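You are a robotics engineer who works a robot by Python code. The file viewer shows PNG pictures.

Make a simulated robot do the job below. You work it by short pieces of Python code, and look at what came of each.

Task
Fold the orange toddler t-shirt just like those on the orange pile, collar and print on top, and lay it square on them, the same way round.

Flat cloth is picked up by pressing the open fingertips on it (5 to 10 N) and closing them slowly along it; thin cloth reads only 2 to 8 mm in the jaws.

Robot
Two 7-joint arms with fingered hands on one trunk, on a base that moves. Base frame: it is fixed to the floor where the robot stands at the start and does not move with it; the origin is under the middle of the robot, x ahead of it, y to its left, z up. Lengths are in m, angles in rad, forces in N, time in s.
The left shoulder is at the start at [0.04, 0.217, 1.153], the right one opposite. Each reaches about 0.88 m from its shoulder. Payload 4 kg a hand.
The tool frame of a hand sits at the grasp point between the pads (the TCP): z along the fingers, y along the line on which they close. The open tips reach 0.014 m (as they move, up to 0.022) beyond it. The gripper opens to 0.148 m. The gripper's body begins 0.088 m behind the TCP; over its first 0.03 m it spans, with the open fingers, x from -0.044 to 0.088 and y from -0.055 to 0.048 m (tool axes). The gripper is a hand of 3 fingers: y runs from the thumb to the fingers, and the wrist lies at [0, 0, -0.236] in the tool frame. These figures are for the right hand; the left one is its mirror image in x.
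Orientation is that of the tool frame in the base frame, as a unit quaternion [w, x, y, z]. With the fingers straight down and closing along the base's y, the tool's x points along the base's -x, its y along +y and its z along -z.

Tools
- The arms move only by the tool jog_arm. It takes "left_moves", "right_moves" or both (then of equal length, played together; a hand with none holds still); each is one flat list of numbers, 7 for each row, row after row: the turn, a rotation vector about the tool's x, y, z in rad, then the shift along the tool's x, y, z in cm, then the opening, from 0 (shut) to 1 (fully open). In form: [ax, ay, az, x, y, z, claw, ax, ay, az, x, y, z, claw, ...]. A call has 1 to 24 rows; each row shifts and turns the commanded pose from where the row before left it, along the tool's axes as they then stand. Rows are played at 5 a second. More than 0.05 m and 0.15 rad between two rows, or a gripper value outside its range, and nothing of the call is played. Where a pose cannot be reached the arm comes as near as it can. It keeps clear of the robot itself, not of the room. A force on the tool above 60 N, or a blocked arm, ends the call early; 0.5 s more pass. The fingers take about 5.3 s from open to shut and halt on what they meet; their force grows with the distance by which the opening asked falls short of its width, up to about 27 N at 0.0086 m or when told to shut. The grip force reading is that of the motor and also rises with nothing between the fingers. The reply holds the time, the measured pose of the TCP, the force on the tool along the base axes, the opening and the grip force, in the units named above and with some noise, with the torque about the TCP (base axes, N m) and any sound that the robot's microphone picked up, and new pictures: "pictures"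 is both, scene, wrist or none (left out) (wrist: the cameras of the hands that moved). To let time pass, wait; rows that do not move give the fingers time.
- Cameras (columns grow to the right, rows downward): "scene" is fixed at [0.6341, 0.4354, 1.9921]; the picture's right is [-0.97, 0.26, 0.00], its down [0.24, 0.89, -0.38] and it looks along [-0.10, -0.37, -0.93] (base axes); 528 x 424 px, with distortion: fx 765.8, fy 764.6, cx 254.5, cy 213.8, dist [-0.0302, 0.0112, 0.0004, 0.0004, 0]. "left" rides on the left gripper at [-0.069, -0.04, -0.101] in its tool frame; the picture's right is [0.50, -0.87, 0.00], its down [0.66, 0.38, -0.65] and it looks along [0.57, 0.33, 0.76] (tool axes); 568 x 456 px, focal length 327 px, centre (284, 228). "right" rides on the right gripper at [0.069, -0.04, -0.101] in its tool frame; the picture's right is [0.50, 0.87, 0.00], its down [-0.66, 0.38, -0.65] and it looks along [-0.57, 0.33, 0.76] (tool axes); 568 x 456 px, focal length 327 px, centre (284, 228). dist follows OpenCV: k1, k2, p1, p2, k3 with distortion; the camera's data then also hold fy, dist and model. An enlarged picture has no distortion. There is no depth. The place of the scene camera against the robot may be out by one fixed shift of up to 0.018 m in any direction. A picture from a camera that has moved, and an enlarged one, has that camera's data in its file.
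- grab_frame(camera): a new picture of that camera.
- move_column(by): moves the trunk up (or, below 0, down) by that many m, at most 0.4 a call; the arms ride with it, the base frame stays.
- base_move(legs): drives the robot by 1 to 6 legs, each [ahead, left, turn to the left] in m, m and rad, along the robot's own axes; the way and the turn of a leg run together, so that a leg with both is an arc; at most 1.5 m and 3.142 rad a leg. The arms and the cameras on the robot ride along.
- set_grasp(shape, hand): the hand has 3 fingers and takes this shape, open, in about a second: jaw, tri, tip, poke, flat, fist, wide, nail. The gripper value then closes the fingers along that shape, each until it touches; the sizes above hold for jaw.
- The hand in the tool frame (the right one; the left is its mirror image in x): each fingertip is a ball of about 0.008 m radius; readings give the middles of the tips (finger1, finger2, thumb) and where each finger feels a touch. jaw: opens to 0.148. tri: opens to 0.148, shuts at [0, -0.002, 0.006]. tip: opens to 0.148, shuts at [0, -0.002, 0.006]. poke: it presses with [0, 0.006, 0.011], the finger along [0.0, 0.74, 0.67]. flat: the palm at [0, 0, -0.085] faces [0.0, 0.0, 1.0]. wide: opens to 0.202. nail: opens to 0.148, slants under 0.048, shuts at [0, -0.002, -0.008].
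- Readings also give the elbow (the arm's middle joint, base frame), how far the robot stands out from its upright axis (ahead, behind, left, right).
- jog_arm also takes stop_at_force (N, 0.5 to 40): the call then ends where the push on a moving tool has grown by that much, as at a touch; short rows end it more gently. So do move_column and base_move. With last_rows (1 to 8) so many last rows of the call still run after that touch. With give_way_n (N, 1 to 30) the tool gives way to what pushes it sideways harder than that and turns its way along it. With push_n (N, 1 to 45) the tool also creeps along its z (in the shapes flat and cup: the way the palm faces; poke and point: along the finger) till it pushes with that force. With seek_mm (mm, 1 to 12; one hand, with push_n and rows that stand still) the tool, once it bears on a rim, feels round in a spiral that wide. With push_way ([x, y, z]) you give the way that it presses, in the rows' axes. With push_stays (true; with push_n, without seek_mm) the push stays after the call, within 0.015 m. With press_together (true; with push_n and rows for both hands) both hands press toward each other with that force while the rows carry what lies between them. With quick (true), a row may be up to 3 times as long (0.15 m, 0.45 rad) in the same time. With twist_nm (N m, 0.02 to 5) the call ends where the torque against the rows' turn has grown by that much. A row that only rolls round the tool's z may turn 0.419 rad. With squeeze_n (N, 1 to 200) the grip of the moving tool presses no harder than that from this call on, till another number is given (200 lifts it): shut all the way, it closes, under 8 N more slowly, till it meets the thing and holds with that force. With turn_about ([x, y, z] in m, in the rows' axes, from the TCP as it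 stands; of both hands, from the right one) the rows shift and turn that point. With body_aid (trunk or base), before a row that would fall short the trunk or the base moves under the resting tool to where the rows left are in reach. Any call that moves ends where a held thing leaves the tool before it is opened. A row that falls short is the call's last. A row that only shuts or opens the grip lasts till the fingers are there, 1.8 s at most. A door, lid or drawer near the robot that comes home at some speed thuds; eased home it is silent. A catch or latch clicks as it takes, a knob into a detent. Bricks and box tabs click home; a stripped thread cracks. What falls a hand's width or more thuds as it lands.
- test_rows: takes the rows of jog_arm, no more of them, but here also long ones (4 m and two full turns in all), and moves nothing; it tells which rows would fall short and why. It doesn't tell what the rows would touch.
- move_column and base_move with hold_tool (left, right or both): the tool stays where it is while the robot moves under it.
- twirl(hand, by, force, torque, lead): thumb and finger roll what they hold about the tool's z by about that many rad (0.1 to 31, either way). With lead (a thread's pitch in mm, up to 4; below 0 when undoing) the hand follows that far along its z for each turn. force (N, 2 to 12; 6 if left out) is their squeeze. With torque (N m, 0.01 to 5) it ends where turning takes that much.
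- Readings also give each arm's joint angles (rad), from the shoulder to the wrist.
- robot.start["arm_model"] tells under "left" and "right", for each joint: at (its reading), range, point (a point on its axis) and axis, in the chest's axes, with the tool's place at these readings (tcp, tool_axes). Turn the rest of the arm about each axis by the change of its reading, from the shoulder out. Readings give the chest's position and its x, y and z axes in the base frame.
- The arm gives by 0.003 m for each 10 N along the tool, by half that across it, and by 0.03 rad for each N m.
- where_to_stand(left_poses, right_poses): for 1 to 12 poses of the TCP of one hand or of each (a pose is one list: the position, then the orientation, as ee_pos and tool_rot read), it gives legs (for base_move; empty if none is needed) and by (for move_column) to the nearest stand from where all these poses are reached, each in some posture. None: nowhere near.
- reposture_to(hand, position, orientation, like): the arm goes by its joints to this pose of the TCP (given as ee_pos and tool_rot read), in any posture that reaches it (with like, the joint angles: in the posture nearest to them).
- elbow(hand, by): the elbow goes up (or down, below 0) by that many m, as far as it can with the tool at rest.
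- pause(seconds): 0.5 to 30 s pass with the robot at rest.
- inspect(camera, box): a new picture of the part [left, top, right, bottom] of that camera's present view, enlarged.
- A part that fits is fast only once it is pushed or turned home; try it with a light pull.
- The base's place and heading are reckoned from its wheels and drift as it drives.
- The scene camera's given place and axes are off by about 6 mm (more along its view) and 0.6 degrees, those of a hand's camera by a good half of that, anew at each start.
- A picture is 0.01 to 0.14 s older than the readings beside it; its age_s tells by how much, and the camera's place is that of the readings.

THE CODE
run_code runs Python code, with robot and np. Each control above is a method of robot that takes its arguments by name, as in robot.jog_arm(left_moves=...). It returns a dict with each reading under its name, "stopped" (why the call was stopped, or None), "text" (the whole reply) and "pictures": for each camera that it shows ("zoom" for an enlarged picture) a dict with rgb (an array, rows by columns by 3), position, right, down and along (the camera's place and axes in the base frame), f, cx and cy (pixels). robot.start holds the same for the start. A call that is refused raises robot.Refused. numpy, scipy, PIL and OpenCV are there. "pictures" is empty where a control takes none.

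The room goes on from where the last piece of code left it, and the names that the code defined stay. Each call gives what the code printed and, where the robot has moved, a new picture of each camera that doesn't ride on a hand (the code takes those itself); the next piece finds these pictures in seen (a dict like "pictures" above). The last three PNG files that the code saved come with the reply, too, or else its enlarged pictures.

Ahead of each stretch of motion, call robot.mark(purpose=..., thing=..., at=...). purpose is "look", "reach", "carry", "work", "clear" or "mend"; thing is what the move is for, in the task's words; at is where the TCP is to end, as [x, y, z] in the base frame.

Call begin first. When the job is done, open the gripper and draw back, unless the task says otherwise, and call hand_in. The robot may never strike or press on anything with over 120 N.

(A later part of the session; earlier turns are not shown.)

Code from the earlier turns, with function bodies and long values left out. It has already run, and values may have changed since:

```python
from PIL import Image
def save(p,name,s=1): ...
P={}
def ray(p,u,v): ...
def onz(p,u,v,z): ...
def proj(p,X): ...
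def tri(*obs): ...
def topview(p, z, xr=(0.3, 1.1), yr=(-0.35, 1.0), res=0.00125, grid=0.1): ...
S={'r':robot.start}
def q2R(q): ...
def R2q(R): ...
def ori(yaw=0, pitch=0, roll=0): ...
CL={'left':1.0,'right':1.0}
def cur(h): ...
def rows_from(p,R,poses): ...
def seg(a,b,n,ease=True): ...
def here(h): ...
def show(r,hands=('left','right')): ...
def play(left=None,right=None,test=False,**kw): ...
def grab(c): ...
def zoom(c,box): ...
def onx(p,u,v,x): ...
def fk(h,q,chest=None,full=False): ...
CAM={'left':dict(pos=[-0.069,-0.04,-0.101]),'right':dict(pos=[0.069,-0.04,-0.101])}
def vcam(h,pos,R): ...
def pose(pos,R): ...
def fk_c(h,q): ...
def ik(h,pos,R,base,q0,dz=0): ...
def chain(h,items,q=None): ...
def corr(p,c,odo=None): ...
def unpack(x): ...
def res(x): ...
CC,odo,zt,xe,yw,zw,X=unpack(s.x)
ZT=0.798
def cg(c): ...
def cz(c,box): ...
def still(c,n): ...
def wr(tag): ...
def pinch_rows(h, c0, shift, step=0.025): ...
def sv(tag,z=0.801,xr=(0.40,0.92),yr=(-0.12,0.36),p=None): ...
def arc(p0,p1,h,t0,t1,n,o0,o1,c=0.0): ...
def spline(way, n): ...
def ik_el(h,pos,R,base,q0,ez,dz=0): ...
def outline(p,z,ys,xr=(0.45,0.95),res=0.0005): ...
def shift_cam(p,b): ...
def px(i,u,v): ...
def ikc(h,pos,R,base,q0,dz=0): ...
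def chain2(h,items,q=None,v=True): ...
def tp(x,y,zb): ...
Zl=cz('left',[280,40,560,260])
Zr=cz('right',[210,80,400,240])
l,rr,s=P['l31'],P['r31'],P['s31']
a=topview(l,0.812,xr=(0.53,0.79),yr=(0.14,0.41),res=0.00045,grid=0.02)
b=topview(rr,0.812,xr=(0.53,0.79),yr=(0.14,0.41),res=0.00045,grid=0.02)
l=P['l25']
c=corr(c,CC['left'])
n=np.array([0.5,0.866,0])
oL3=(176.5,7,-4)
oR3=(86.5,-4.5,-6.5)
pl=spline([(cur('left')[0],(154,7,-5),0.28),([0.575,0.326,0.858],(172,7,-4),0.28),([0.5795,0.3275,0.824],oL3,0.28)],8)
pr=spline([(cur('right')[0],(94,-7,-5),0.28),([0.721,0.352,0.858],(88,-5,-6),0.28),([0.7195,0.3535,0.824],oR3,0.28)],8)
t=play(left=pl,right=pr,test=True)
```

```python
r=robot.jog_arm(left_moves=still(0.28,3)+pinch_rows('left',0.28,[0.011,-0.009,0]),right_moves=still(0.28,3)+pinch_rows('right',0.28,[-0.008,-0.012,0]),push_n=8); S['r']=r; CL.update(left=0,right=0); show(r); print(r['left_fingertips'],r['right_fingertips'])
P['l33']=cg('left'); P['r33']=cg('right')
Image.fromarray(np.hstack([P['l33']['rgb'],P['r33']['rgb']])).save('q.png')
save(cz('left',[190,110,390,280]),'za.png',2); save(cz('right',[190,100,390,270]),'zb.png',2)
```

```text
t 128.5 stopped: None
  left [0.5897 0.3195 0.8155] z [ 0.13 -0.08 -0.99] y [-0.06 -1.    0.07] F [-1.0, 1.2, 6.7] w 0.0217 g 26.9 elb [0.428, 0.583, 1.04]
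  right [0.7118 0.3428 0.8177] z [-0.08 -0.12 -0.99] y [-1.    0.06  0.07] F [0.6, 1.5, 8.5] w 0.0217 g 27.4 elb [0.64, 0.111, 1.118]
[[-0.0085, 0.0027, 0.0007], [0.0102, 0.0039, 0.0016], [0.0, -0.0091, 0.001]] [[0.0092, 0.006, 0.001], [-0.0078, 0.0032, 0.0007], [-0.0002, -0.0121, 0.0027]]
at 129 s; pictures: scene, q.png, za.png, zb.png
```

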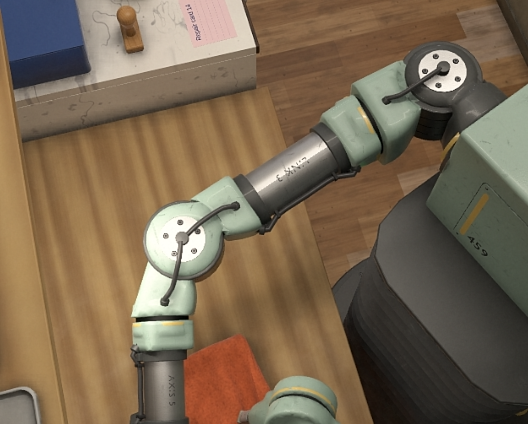

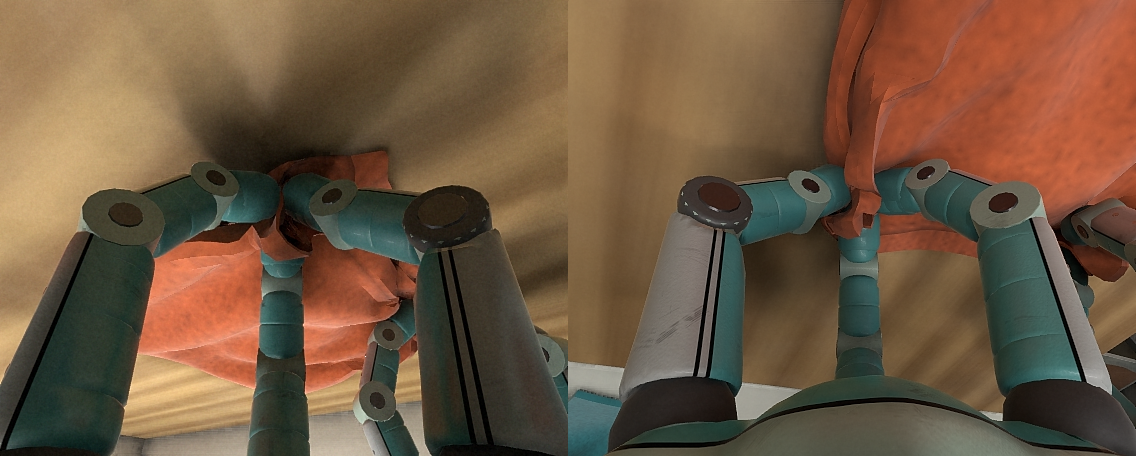

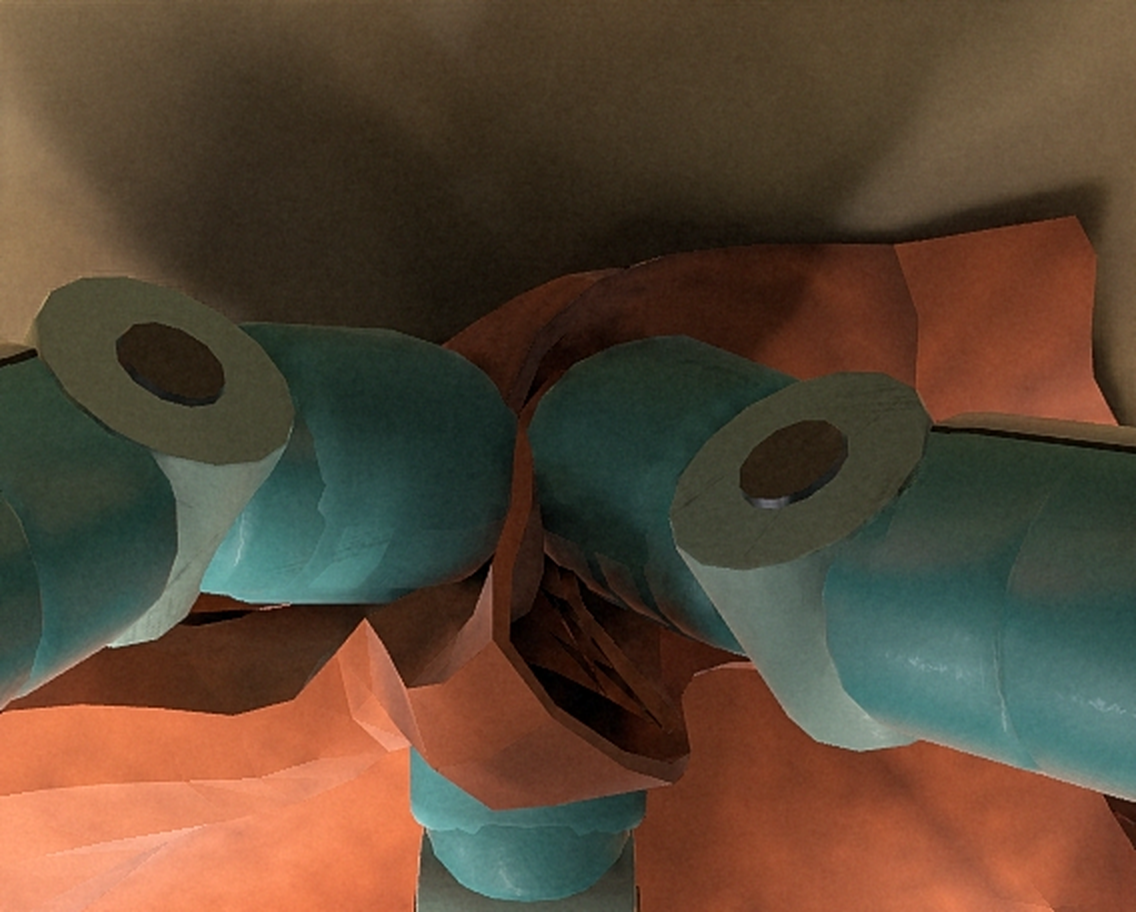

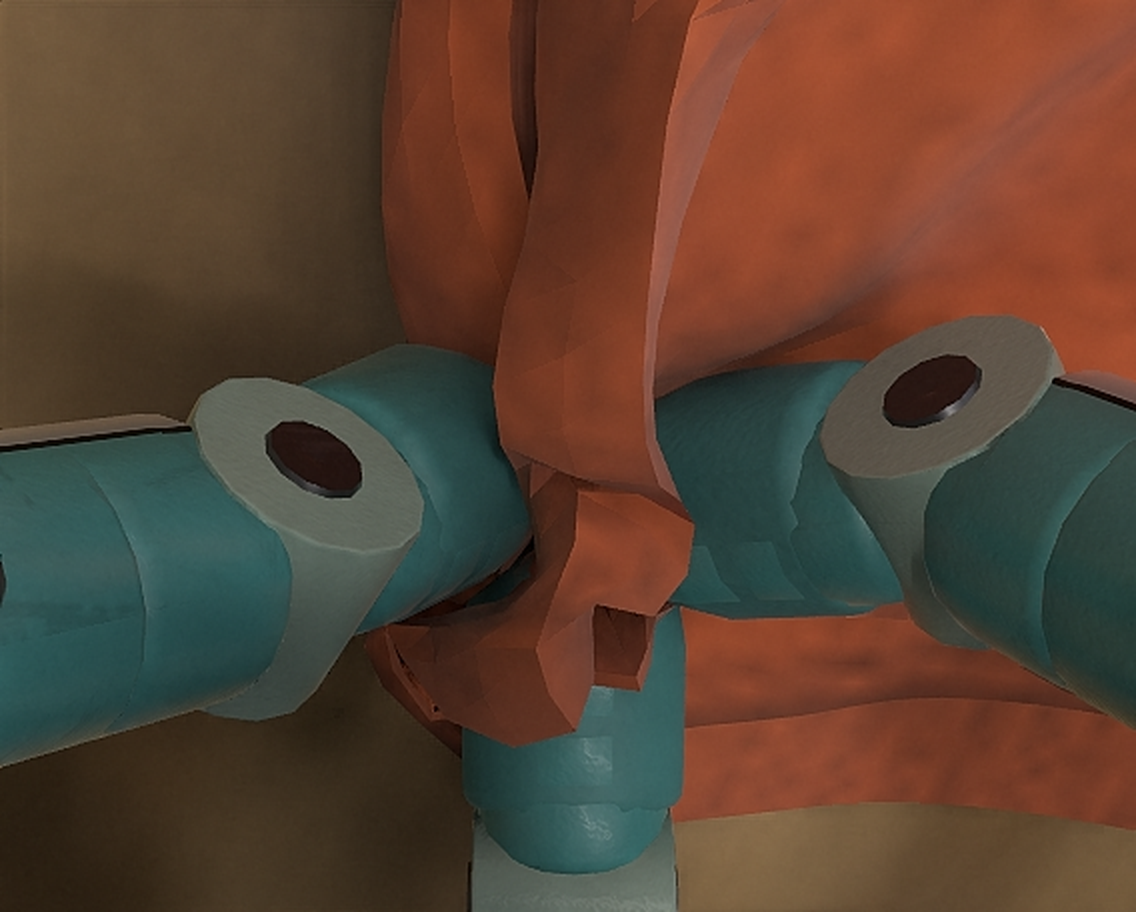

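```python
robot.mark(purpose="carry",thing="folded orange t-shirt",at=[0.59,0.32,0.85])
pl=seg(here('left'),(cur('left')[0]+[0.0,0.0,0.035],ori(*oL3),0),5); pr=seg(here('right'),(cur('right')[0]+[0.0,0.0,0.033],ori(*oR3),0),5)
r=play(left=pl,right=pr); wr('34')
```

```text
t 130.1 stopped: None
  left [0.5902 0.3189 0.8473] z [ 0.12 -0.07 -0.99] y [-0.06 -1.    0.06] F [0.7, -0.8, 0.5] w 0.0211 g 27.5 elb [0.435, 0.584, 1.062]
  right [0.7108 0.3414 0.8467] z [-0.08 -0.11 -0.99] y [-0.99  0.07  0.07] F [-0.2, -0.1, -0.7] w 0.0211 g 27.5 elb [0.643, 0.105, 1.138]
at 130 s; pictures: scene, l34.png, r34.png
```

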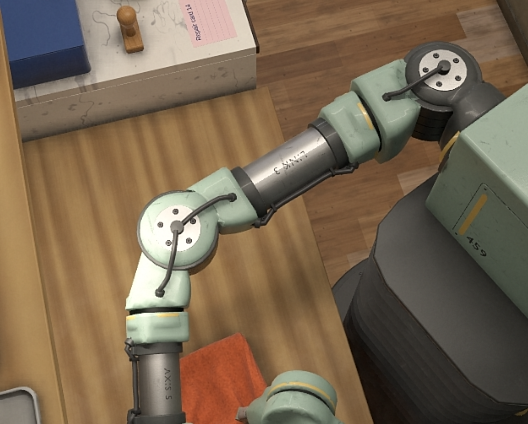

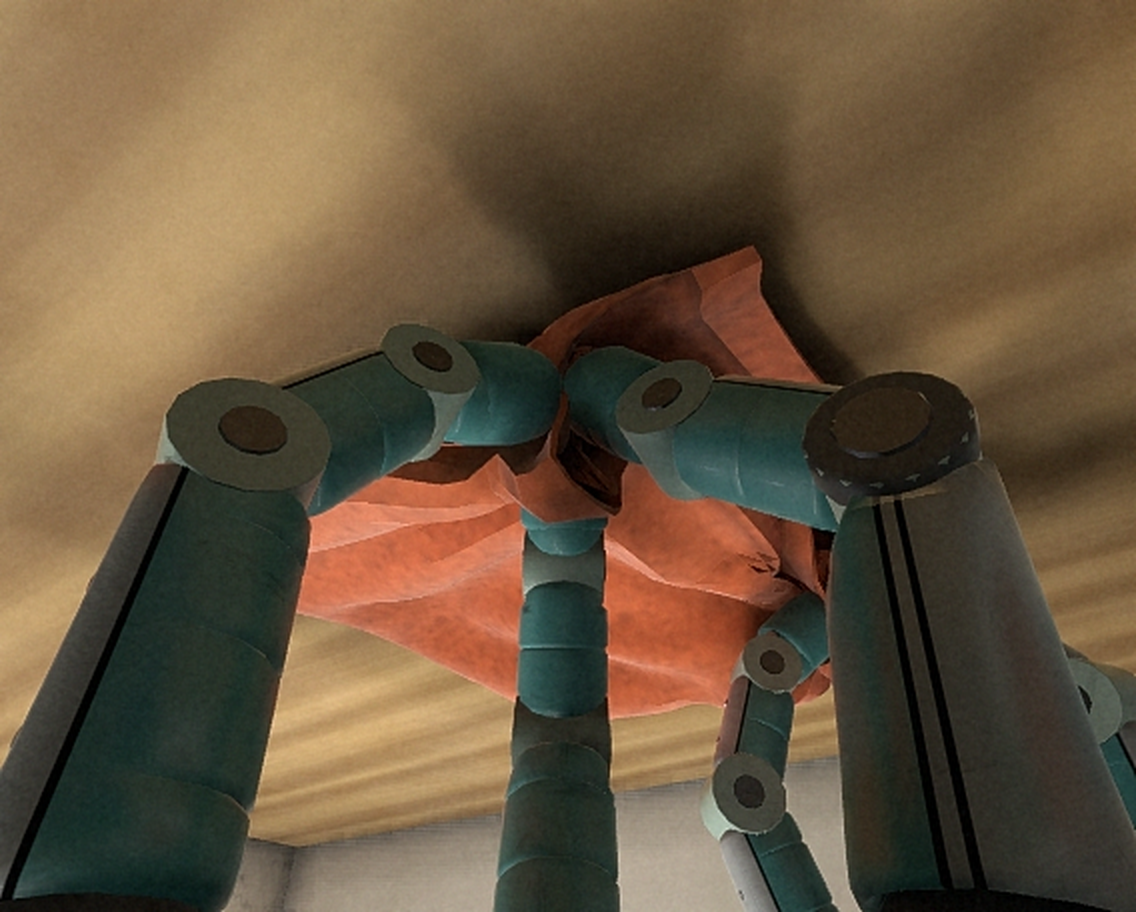

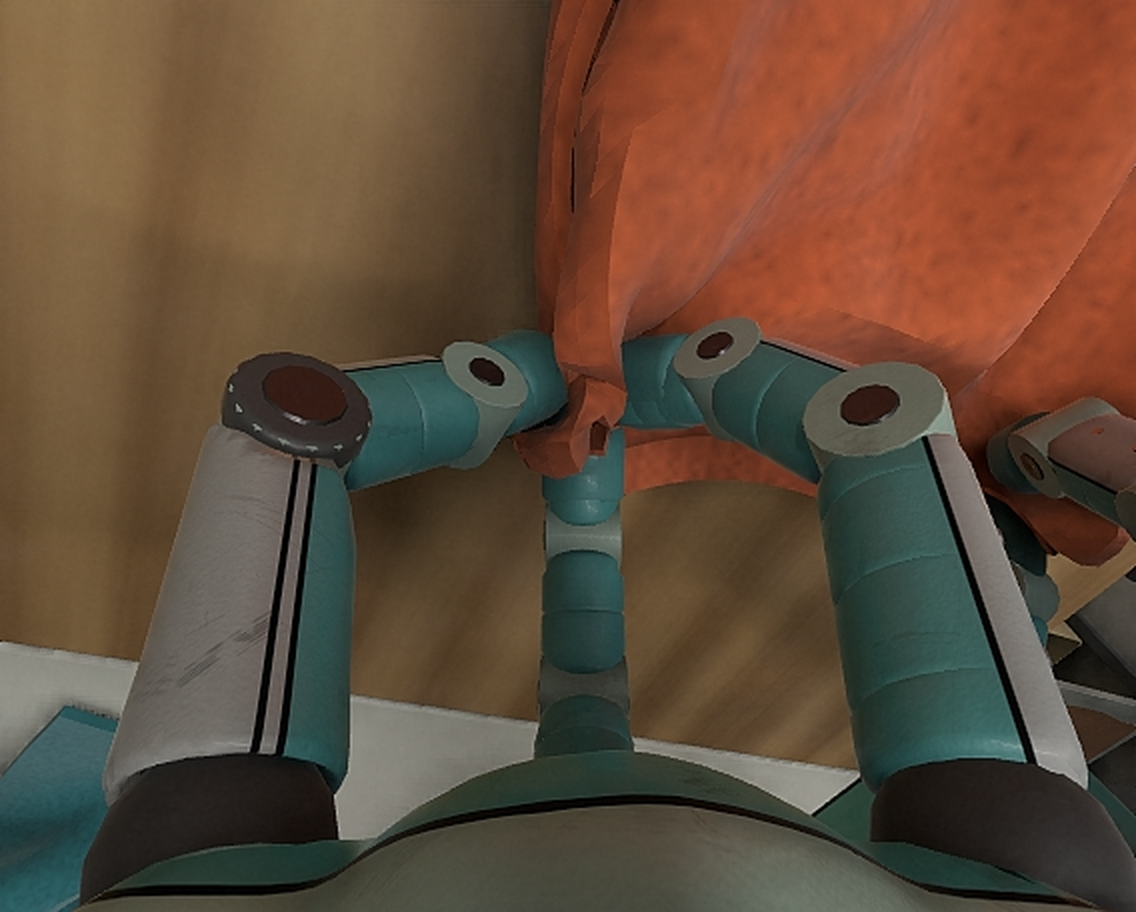

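```python
def pair(cx,cy,z,ang,d=0.123):
    u=np.array([np.cos(np.radians(ang)),np.sin(np.radians(ang)),0]); c=np.array([cx,cy,z]); return c-u*d/2,c+u*d/2
a1,b1=pair(0.630,0.318,0.93,5); a2,b2=pair(0.603,0.335,1.04,-5)
pl=spline([(cur('left')[0],oL3,0),(a1,(170,9,0),0),(a2,(160,12,8),0)],14)
pr=spline([(cur('right')[0],oR3,0),(b1,(80,-3,0),0),(b2,(70,0,10),0)],14)
t=play(left=pl,right=pr,test=True)
if 'every row' in t['text']:
    robot.mark(purpose="carry",thing="folded orange t-shirt",at=a2.tolist())
    r=play(left=pl,right=pr); wr('35'); save(cz('scene',[150,290,330,424]),'zs35.png',2)
```

```text
every row is in reach
left fingertips at the last pose, as now bent (base frame): [[0.533, 0.341, 1.036], [0.549, 0.333, 1.039], [0.545, 0.35, 1.041]]
right fingertips at the last pose, as now bent (base frame): [[0.655, 0.324, 1.038], [0.663, 0.338, 1.04], [0.675, 0.326, 1.036]]
t 134.1 stopped: None
  left [0.5411 0.3394 1.0402] z [ 0.21  0.14 -0.97] y [-0.34 -0.92 -0.2 ] F [0.8, -0.2, 0.7] w 0.0201 g 26.9 elb [0.438, 0.579, 1.244]
  right [0.664  0.329  1.0397] z [ 0.    0.18 -0.98] y [-0.94  0.34  0.06] F [0.2, -0.3, -0.3] w 0.0205 g 26.7 elb [0.649, 0.011, 1.227]
at 134 s; pictures: scene, l35.png, r35.png, zs35.png
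```

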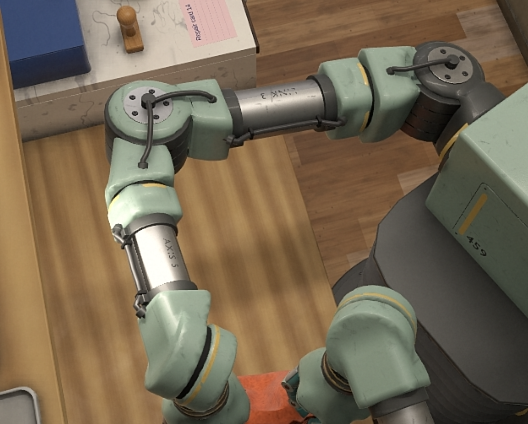

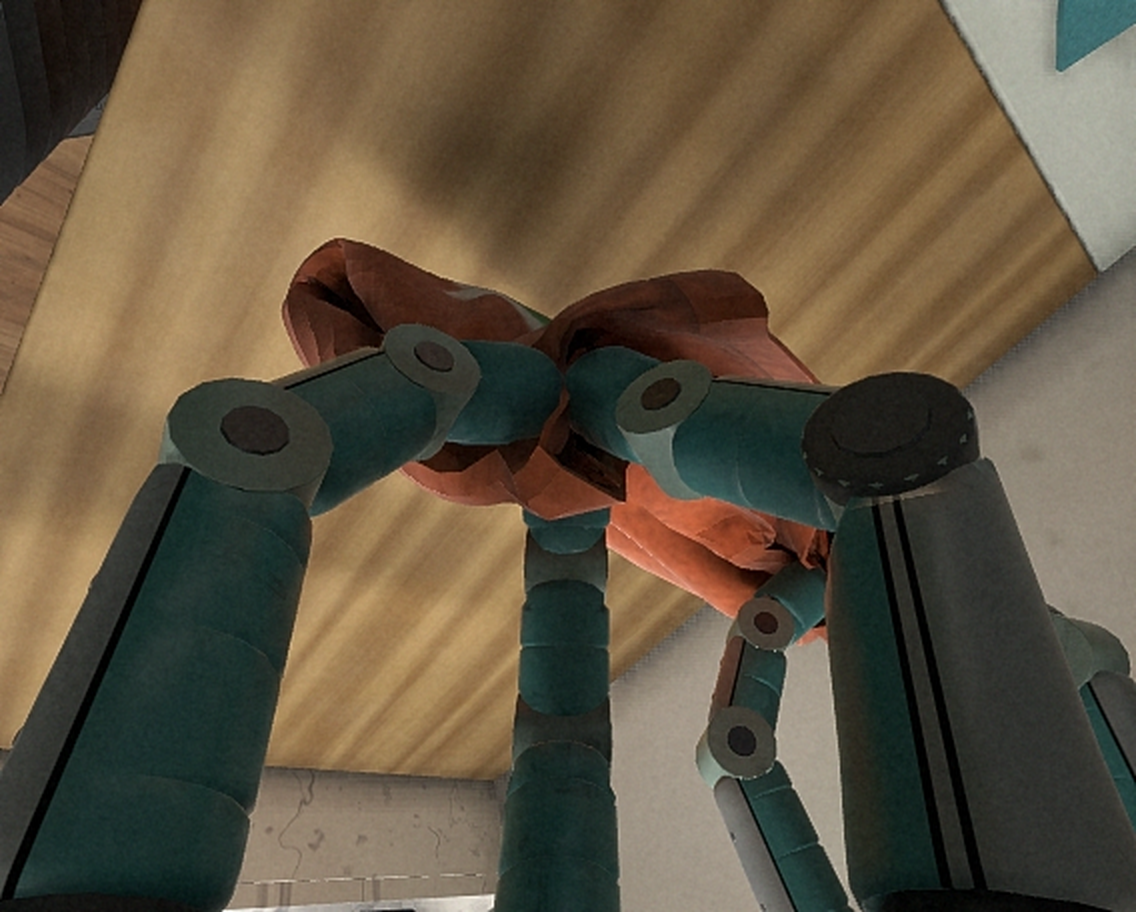

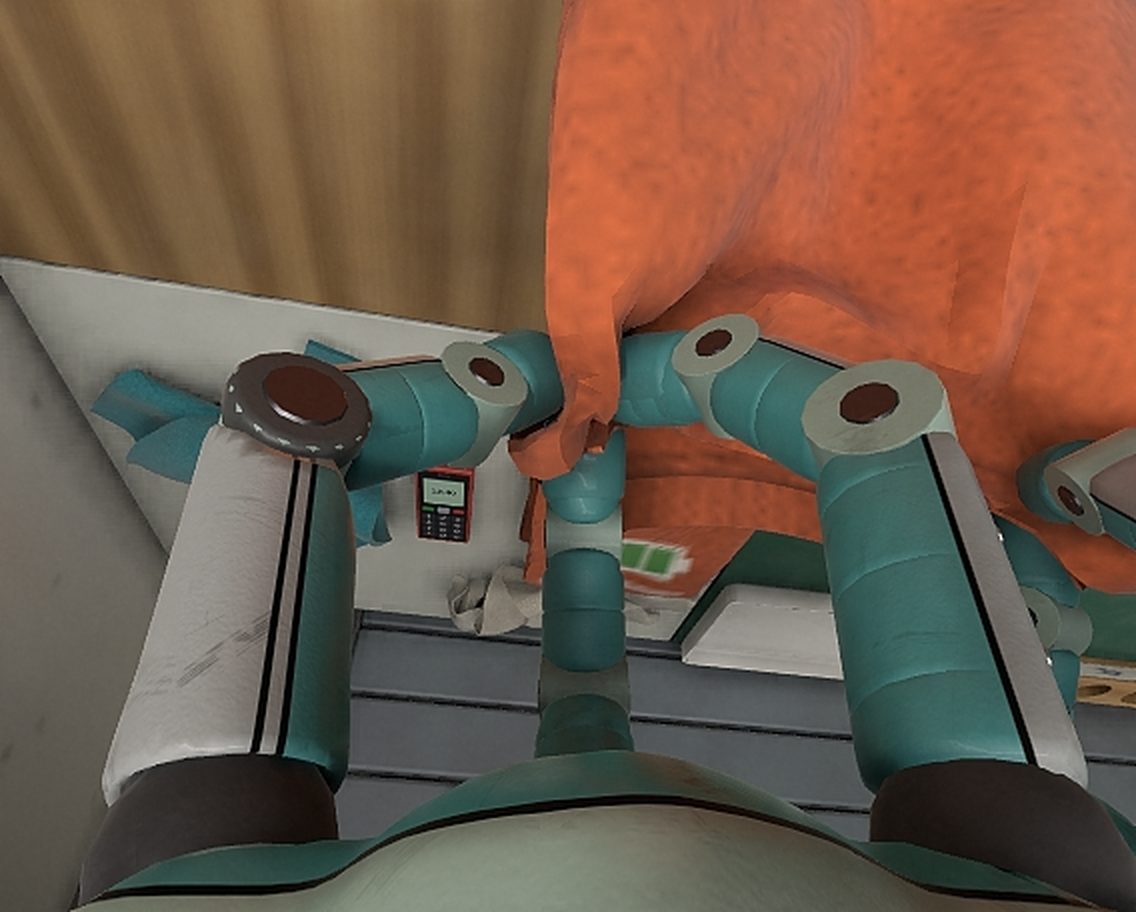

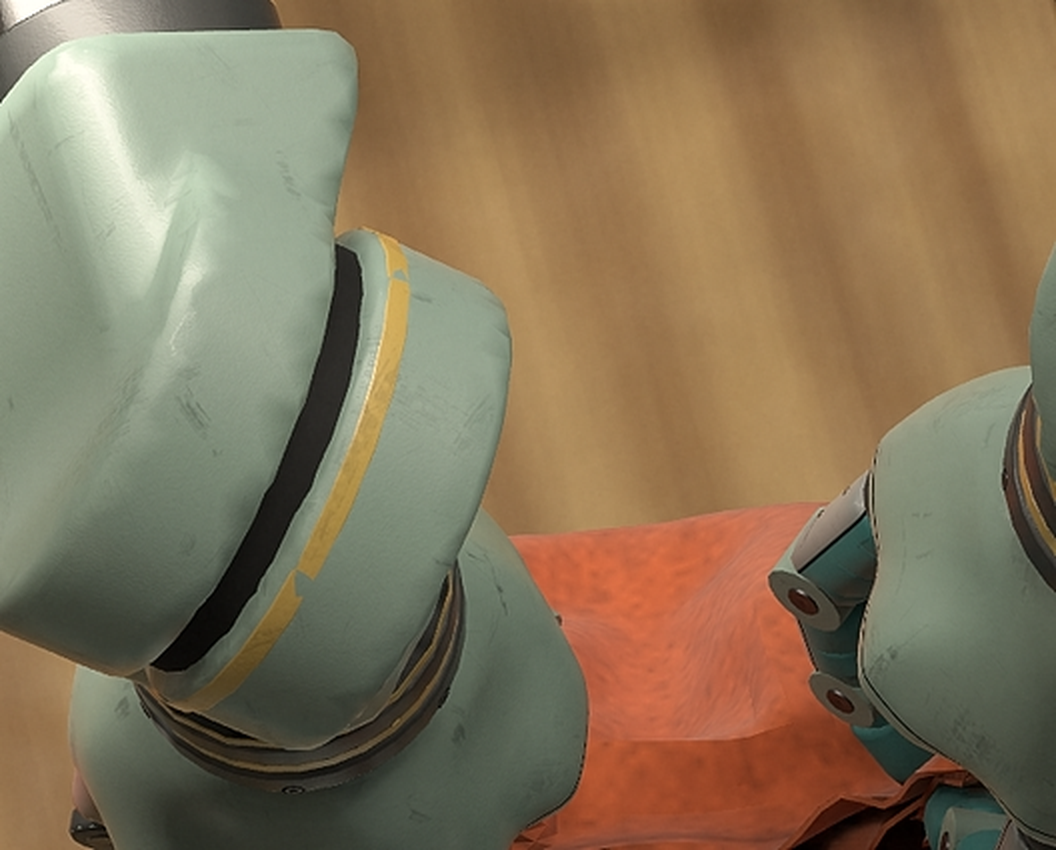

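```python
robot.mark(purpose="carry",thing="folded orange t-shirt",at=[0.48,0.448,1.04])
r=robot.base_move(legs=[[0.0,0.0,0.315]]); S['r']=r; show(r); print(r['robot x, y, heading'])
wr('36')
def onsphere(p,u,v,c,rad):
    o,d=ray(p,u,v); b=(o-c)@d; disc=b*b-((o-c)@(o-c)-rad*rad); return o+d*(-b+np.sqrt(max(disc,0)))
print('fold corner before turn',onsphere(P['l35'],310/2,270/2,np.array([0.5411,0.3394,1.038]),0.16))
Image.fromarray(np.hstack([topview(P['r36'],ZT+0.001,xr=(0.40,0.80),yr=(0.45,0.95),res=0.0008,grid=0.05),topview(corr(P['l1'],CC['left']),ZT+0.001,xr=(0.40,0.80),yr=(0.45,0.95),res=0.0008,grid=0.05)])).save('ab.png')
```

```text
t 136.1 stopped: None
  left [0.4791 0.4454 1.0402] z [ 0.16  0.2  -0.97] y [-0.04 -0.98 -0.2 ] F [0.9, 0.4, 0.4] w 0.0201 g 26.8 elb [0.307, 0.643, 1.244]
  right [0.5995 0.4727 1.0395] z [-0.05  0.17 -0.98] y [-1.    0.03  0.06] F [0.2, -0.2, -0.9] w 0.0205 g 26.4 elb [0.682, 0.165, 1.227]
[0.1669, 0.1911, 0.697]
fold corner before turn [0.5151 0.2788 0.8922]
at 137 s; pictures: scene, l36.png, r36.png, ab.png
```

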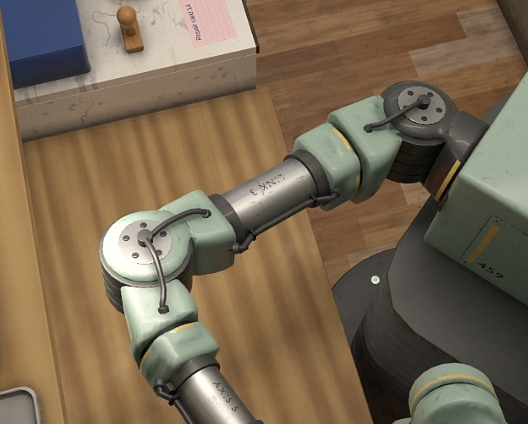

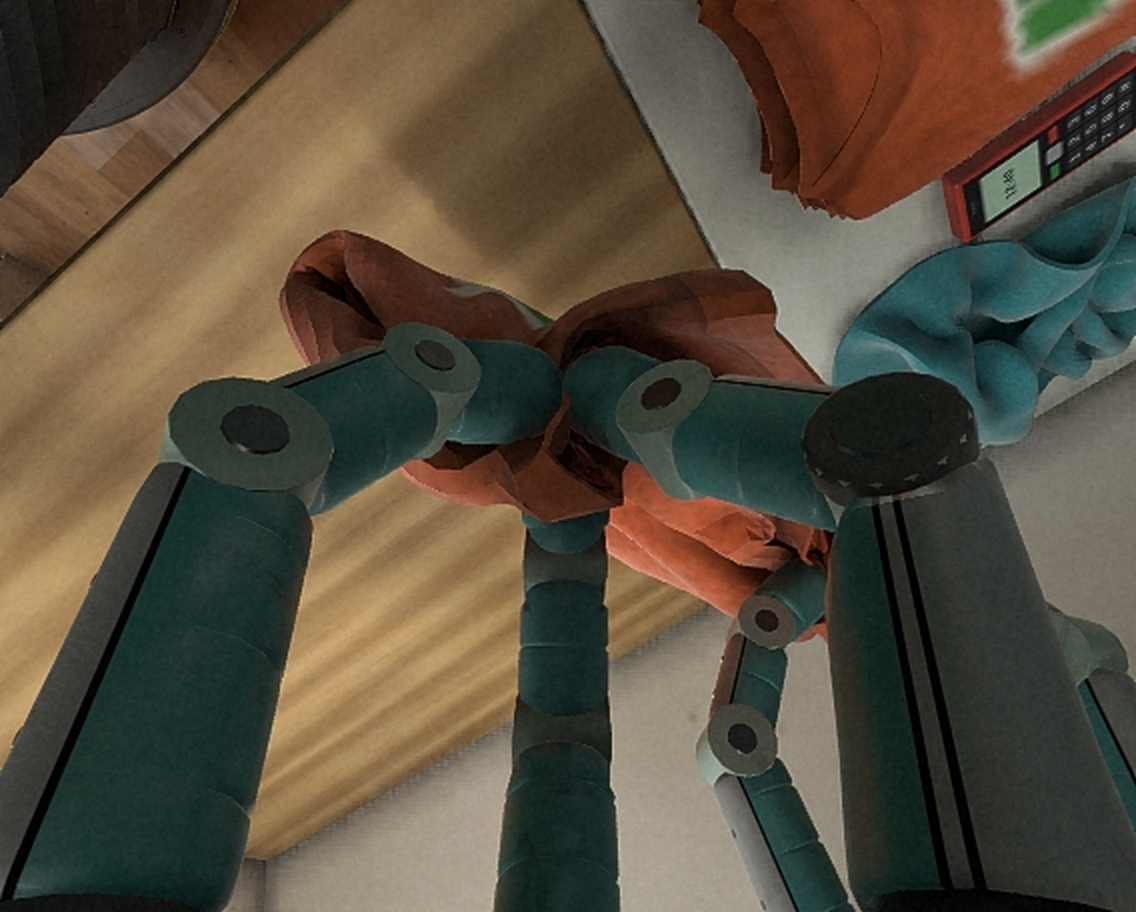

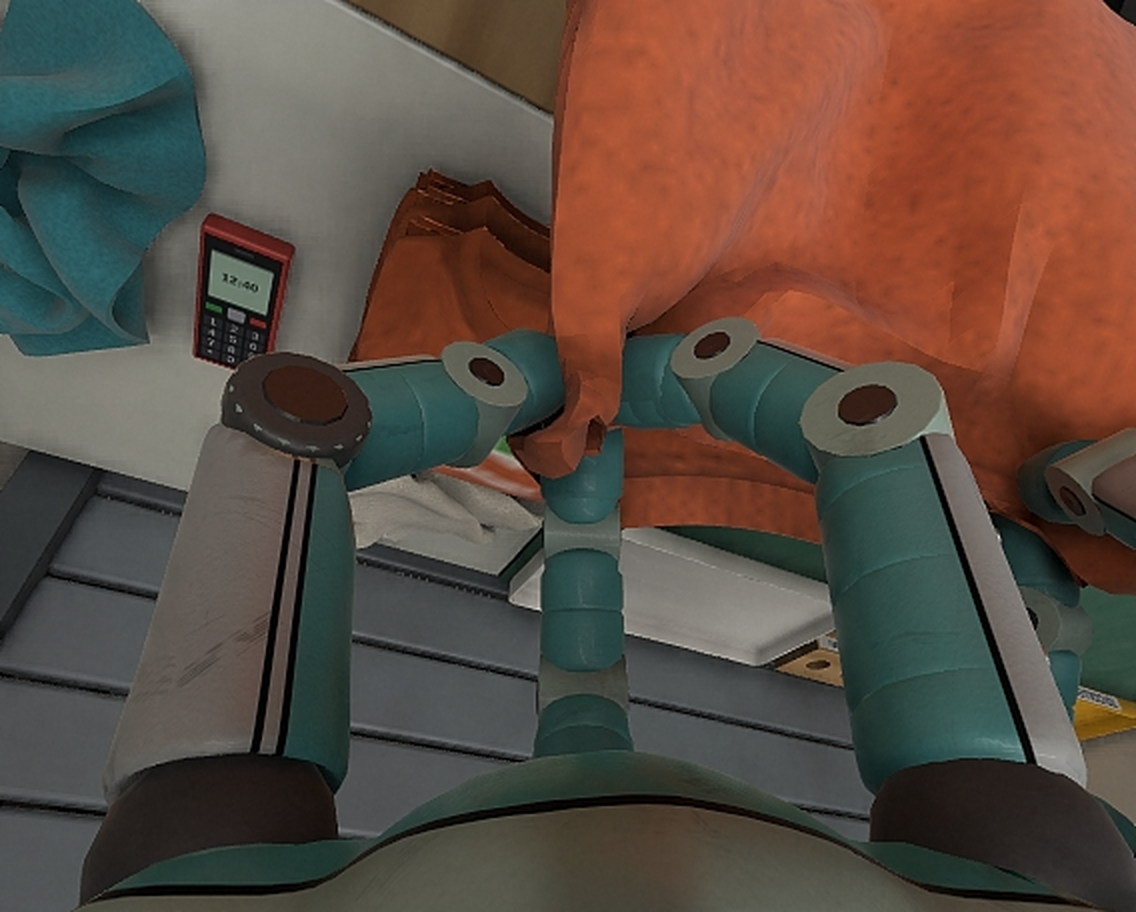

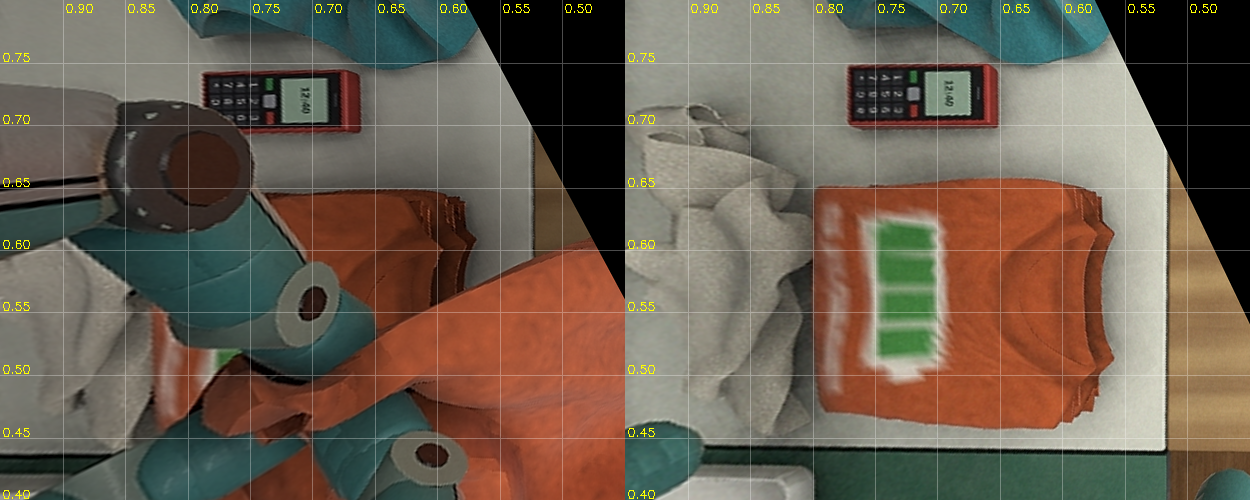

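```python
l,rr=P['l36'],P['r36']
print('far collar',tri((l,803/2,206/2),(rr,487/2,228/2)),' was (0.6104,0.5569,0.852)')
print('far shoulder',tri((l,856/2,219/2),(rr,398/2,240/2)),' was (0.6441,0.5803)')
for z in (0.852,): print(onz(l,803/2,206/2,z),onz(rr,487/2,228/2,z),onz(l,735/2,8/2,z))
print('white edge',onz(l,585/2,2/2,0.799),onz(l,722/2,268/2,0.799),onz(rr,345/2,2/2,0.799),onz(rr,552/2,115/2,0.799))
l1c=corr(P['l1'],CC['left'])
print('phone',onz(l1c,266/2,206/2,0.812),onz(rr,205/2,219/2,0.812),onz(l,966/2,238/2,0.812))
print('fold corner',onsphere(l,310/2,262/2,cur('left')[0],0.16))
```

```text
far collar (array([0.6065, 0.5619, 0.8541]), [9.807779501892217e-05, 9.807779501900164e-05])  was (0.6104,0.5569,0.852)
far shoulder (array([0.6408, 0.5901, 0.8468]), [0.0033065092780829326, 0.0033065092780828645])  was (0.6441,0.5803)
[0.6081 0.5627 0.852 ] [0.6062 0.5632 0.852 ] [0.5112 0.5645 0.852 ]
white edge [0.4889 0.5244 0.799 ] [0.6504 0.5244 0.799 ] [0.6957 0.5242 0.799 ] [0.5942 0.5236 0.799 ]
phone [0.7419 0.6507 0.812 ] [0.7386 0.6582 0.812 ] [0.7309 0.6607 0.812 ]
fold corner [0.4709 0.3829 0.8931]
at 137 s; pictures: none, as the robot has not moved
```

```python
PX=0.5585
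for yy,rl,rr_ in [(0.80,45,52),(0.81,48,58),(0.82,50,62)]:
    a1,b1=pair(0.552,0.64,1.05,4); a2,b2=pair(PX,yy,1.035,0)
    a3,b3=pair(PX,0.70,0.965,0); a4,b4=pair(PX,0.63,0.895,0)
    pl=spline([(cur('left')[0],(178,9,11),0),(a1,(170,14,30),0),(a2,(165,18,rl),0)],14)
    pr=spline([(cur('right')[0],(88,-3,10),0),(b1,(80,-2,33),0),(b2,(75,0,rr_),0)],14)
    print(yy); play(left=pl+seg(pl[-1],(a3,ori(165,22,46),0),4)+seg((a3,ori(165,22,46),0),(a4,ori(165,25,45),0),4),right=pr+seg(pr[-1],(b3,ori(75,0,55),0),4)+seg((b3,ori(75,0,55),0),(b4,ori(75,0,55),0),4),test=True)
print((ori(178,9,11).inv()*cur('left')[1]).as_rotvec(),(ori(88,-3,10).inv()*cur('right')[1]).as_rotvec())
```

```text
0.8
every row is in reach
left fingertips at the last pose, as now bent (base frame): [[0.49, 0.634, 0.891], [0.505, 0.625, 0.892], [0.499, 0.638, 0.902]]
right fingertips at the last pose, as now bent (base frame): [[0.611, 0.627, 0.889], [0.617, 0.636, 0.901], [0.631, 0.631, 0.891]]
0.81
every row is in reach
left fingertips at the last pose, as now bent (base frame): [[0.49, 0.634, 0.891], [0.505, 0.625, 0.892], [0.5, 0.638, 0.902]]
right fingertips at the last pose, as now bent (base frame): [[0.612, 0.627, 0.889], [0.618, 0.636, 0.901], [0.631, 0.631, 0.891]]
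0.82
every row is in reach
left fingertips at the last pose, as now bent (base frame): [[0.49, 0.634, 0.891], [0.505, 0.625, 0.892], [0.499, 0.638, 0.902]]
right fingertips at the last pose, as now bent (base frame): [[0.611, 0.627, 0.888], [0.617, 0.636, 0.901], [0.631, 0.631, 0.891]]
[0.0079 0.0037 0.0067] [-0.0019  0.0048  0.0097]
at 137 s; pictures: scene
```

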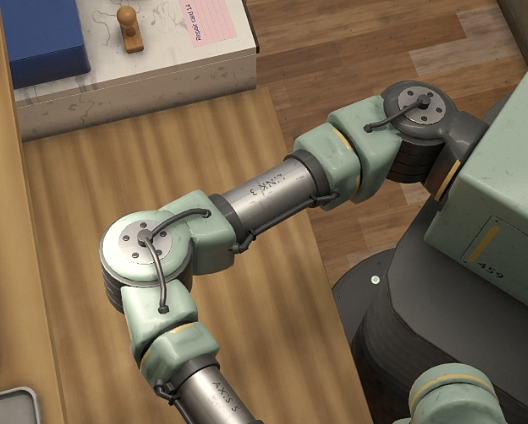

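```python
a1,b1=pair(0.552,0.64,1.052,4); a2,b2=pair(PX,0.81,1.04,0)
pl=spline([(cur('left')[0],(178,9,11),0),(a1,(170,14,31),0),(a2,(165,18,50),0)],18)
pr=spline([(cur('right')[0],(88,-3,10),0),(b1,(80,-2,33),0),(b2,(75,0,57),0)],18)
robot.mark(purpose="carry",thing="folded orange t-shirt onto the orange pile",at=a2.tolist())
r=play(left=pl,right=pr); wr('37')
```

```text
t 141.5 stopped: None
  left [0.4959 0.8114 1.0403] z [ 0.31  0.73 -0.61] y [-0.25 -0.56 -0.79] F [3.0, 1.4, 0.1] w 0.0201 g 26.5 elb [0.164, 0.721, 1.259]
  right [0.6194 0.8109 1.0397] z [ 0.    0.84 -0.55] y [-0.97  0.14  0.21] F [1.9, 0.6, -1.4] w 0.0195 g 27.2 elb [0.57, 0.337, 1.124]
at 143 s; pictures: scene, l37.png, r37.png
```

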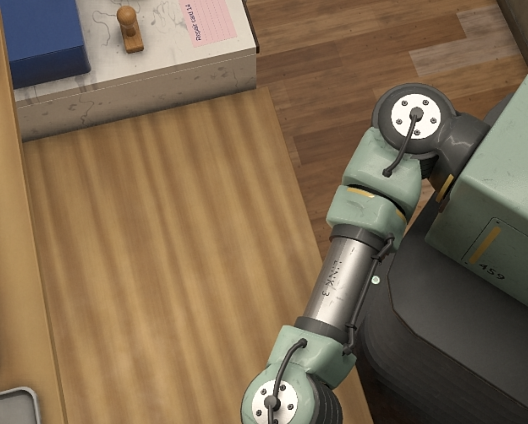

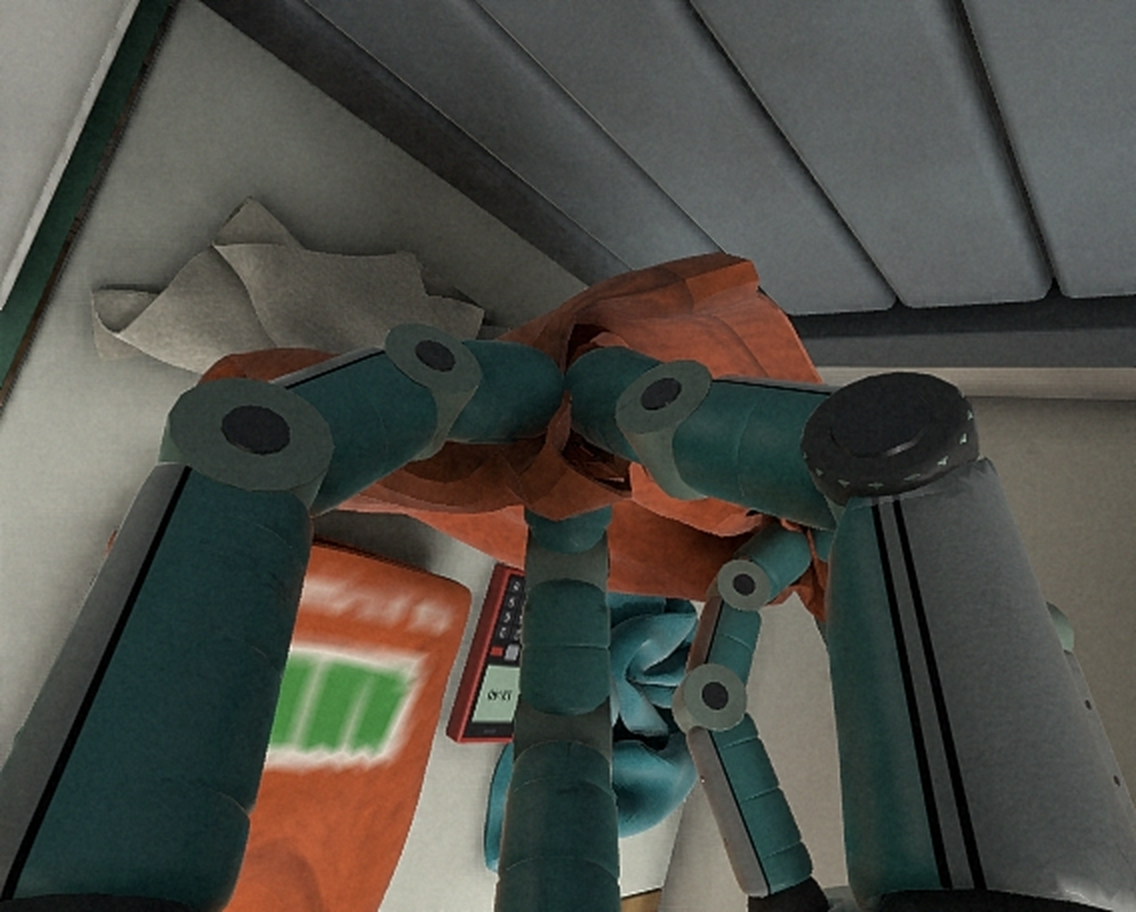

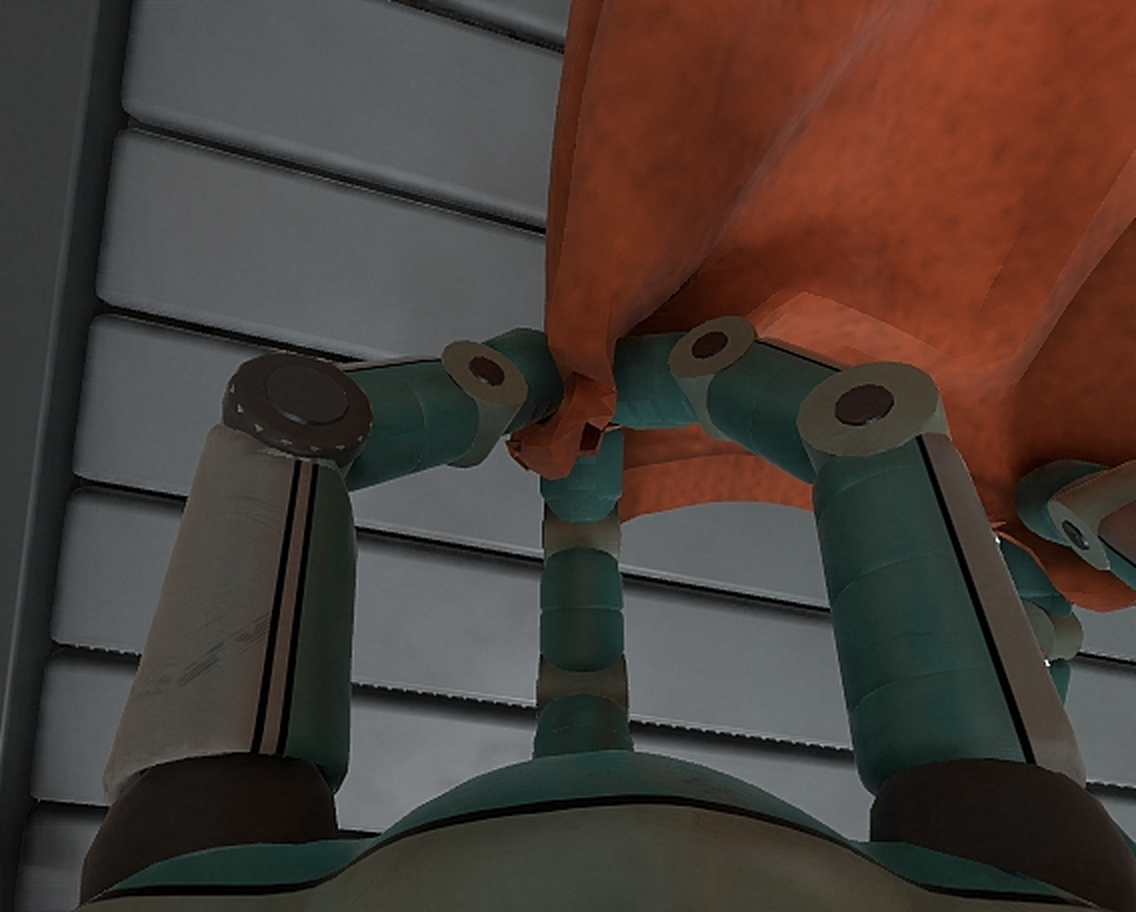

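```python
l=P['l37']; print('cam',l['position'])
for u,v in [(200,380),(230,355),(320,352)]: print([onz(l,u/2,v/2,z).round(3).tolist() for z in (0.88,0.895)])
print('inner silhouette',[onz(l,u/2,v/2,0.885).round(3).tolist() for u,v in [(330,510),(410,515),(520,565)]])
print('pile fold',[onz(l,u/2,v/2,0.85).round(3).tolist() for u,v in [(112,535),(320,542),(440,572),(470,595),(440,730),(385,900)]])
save(cz('left',[40,150,300,320]),'za.png',2)
```

```text
cam [0.4163 0.7885 1.1305]
[[0.473, 0.81, 0.88], [0.47, 0.809, 0.895]]
[[0.479, 0.822, 0.88], [0.475, 0.82, 0.895]]
[[0.508, 0.836, 0.88], [0.503, 0.833, 0.895]]
inner silhouette [[0.531, 0.78, 0.885], [0.565, 0.787, 0.885], [0.634, 0.779, 0.885]]
pile fold [[0.473, 0.749, 0.85], [0.548, 0.764, 0.85], [0.614, 0.764, 0.85], [0.637, 0.756, 0.85], [0.645, 0.685, 0.85], [0.644, 0.6, 0.85]]
at 147 s; pictures: za.png
```

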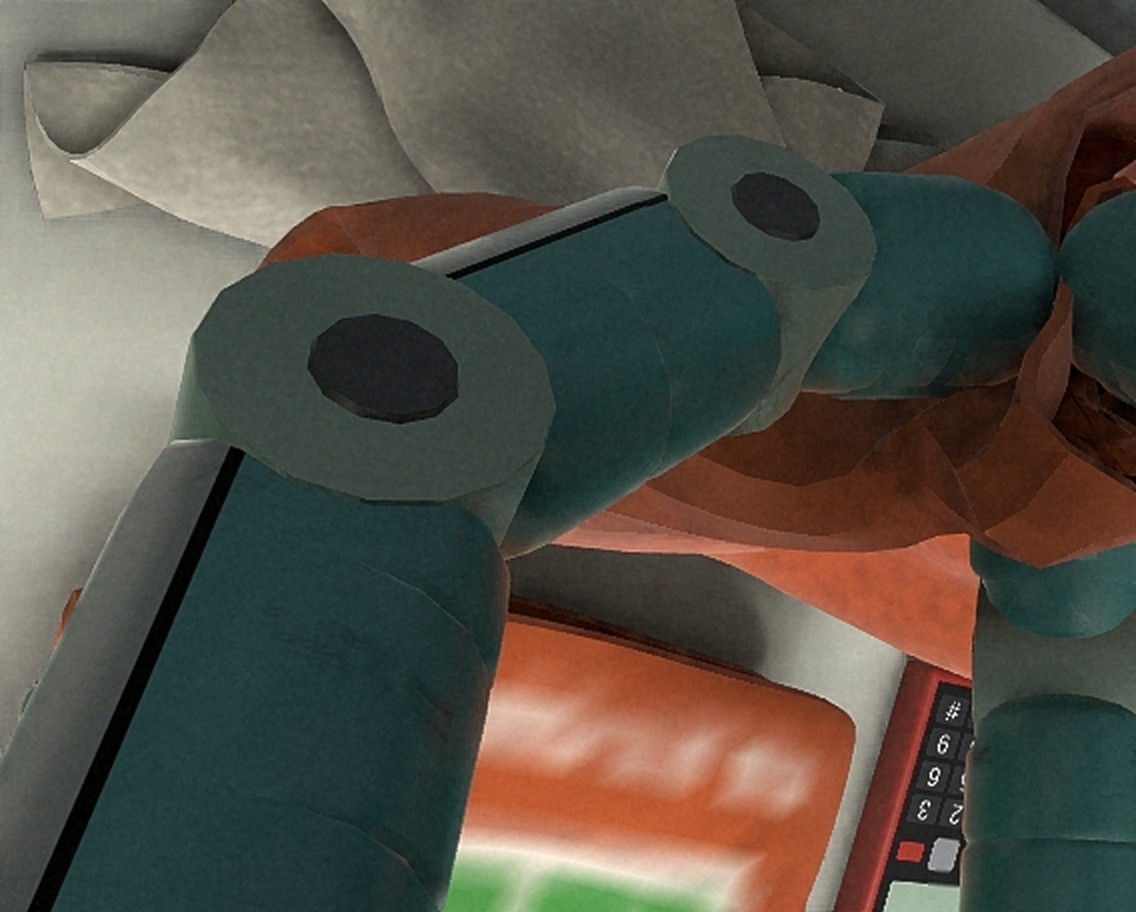

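```python
def laypath(rl,pl_,rr_):
    W=[(0.782,1.018),(0.722,0.982),(0.672,0.938),(0.648,0.910)]
    wl=[(cur('left')[0],(165,18,50),0)]; wr_=[(cur('right')[0],(75,0,57),0)]
    for i,(y,z) in enumerate(W):
        a,b=pair(PX,y,z,0,0.124); t=(i+1)/len(W)
        wl.append((a,(165,18+(pl_-18)*t,50+(rl-50)*t),0)); wr_.append((b,(75,0,57+(rr_-57)*t),0))
    return spline(wl,20),spline(wr_,20)
for c in [(60,30,72),(55,28,68),(50,25,65)]:
    pl,pr=laypath(*c); print(c); t=play(left=pl,right=pr,test=True)
    if 'every row' in t['text']: break
END=c
```

```text
(60, 30, 72)
left hand would fall short: row 12, 13, 14, 16, 18, 20 (row 12: joint 3, 5 at its end (1 is at the shoulder); short by 0.009 m and 0.017 rad; another posture of the arm reaches the last pose; with body_aid the robot looks for a place from which the rows are in reach)
left fingertips at the last pose, as now bent (base frame): [[0.491, 0.652, 0.906], [0.506, 0.642, 0.906], [0.5, 0.652, 0.918]]
right fingertips at the last pose, as now bent (base frame): [[0.613, 0.647, 0.902], [0.618, 0.653, 0.917], [0.632, 0.65, 0.906]]
(55, 28, 68)
left hand would fall short: row 15, 17, 19 (row 15: joint 3, 5 at its end (1 is at the shoulder); short by 0.011 m and 0.017 rad; another posture of the arm reaches the last pose; with body_aid the robot looks for a place from which the rows are in reach)
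left fingertips at the last pose, as now bent (base frame): [[0.491, 0.652, 0.906], [0.506, 0.642, 0.907], [0.5, 0.653, 0.918]]
right fingertips at the last pose, as now bent (base frame): [[0.613, 0.646, 0.902], [0.618, 0.653, 0.916], [0.632, 0.65, 0.906]]
(50, 25, 65)
every row is in reach
left fingertips at the last pose, as now bent (base frame): [[0.49, 0.651, 0.906], [0.506, 0.642, 0.907], [0.5, 0.653, 0.917]]
right fingertips at the last pose, as now bent (base frame): [[0.613, 0.646, 0.903], [0.618, 0.653, 0.916], [0.632, 0.65, 0.906]]
at 150 s; pictures: scene
```

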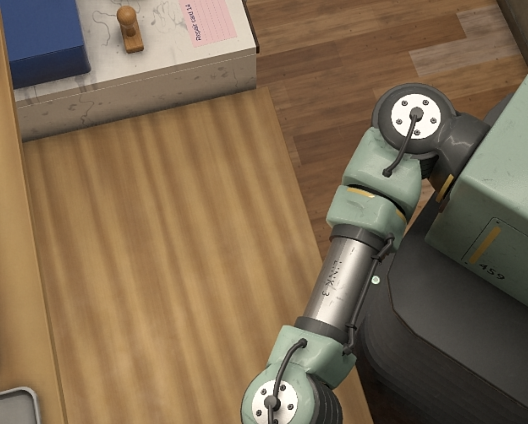

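```python
print(here('left'),here('right'))
print(len(pl), pl[0][0], pl[-1][0], pr[0][0], pr[-1][0])
```

```text
(array([0.4959, 0.8114, 1.0403]), Rotation.from_matrix(array([[ 0.919 , -0.2453,  0.3086],
                            [-0.3942, -0.5591,  0.7294],
                            [-0.0064, -0.792 , -0.6105]])), 0.0) (array([0.6194, 0.8109, 1.0397]), Rotation.from_matrix(array([[-0.2567, -0.9665,  0.0001],
                            [-0.5289,  0.1406,  0.837 ],
                            [-0.8089,  0.2148, -0.5472]])), 0.0)
20 [0.496  0.8092 1.0381] [0.4965 0.648  0.91  ] [0.6196 0.8088 1.0376] [0.6205 0.648  0.91  ]
at 150 s; pictures: none, as the robot has not moved
```

```python
robot.mark(purpose="carry",thing="folded orange t-shirt onto the orange pile",at=[0.497,0.648,0.91])
play(left=pl,right=pr)
wr('38')
```

```text
t 155.4 stopped: None
  left [0.4974 0.6472 0.9102] z [ 0.42  0.69 -0.58] y [-0.23 -0.54 -0.81] F [3.1, 1.7, 0.7] w 0.0201 g 26.9 elb [0.322, 0.606, 1.29]
  right [0.6206 0.648  0.9096] z [ 0.    0.91 -0.42] y [-0.97  0.11  0.23] F [2.5, 0.6, -1.0] w 0.0195 g 27.2 elb [0.641, 0.156, 0.971]
at 157 s; pictures: scene, l38.png, r38.png
```

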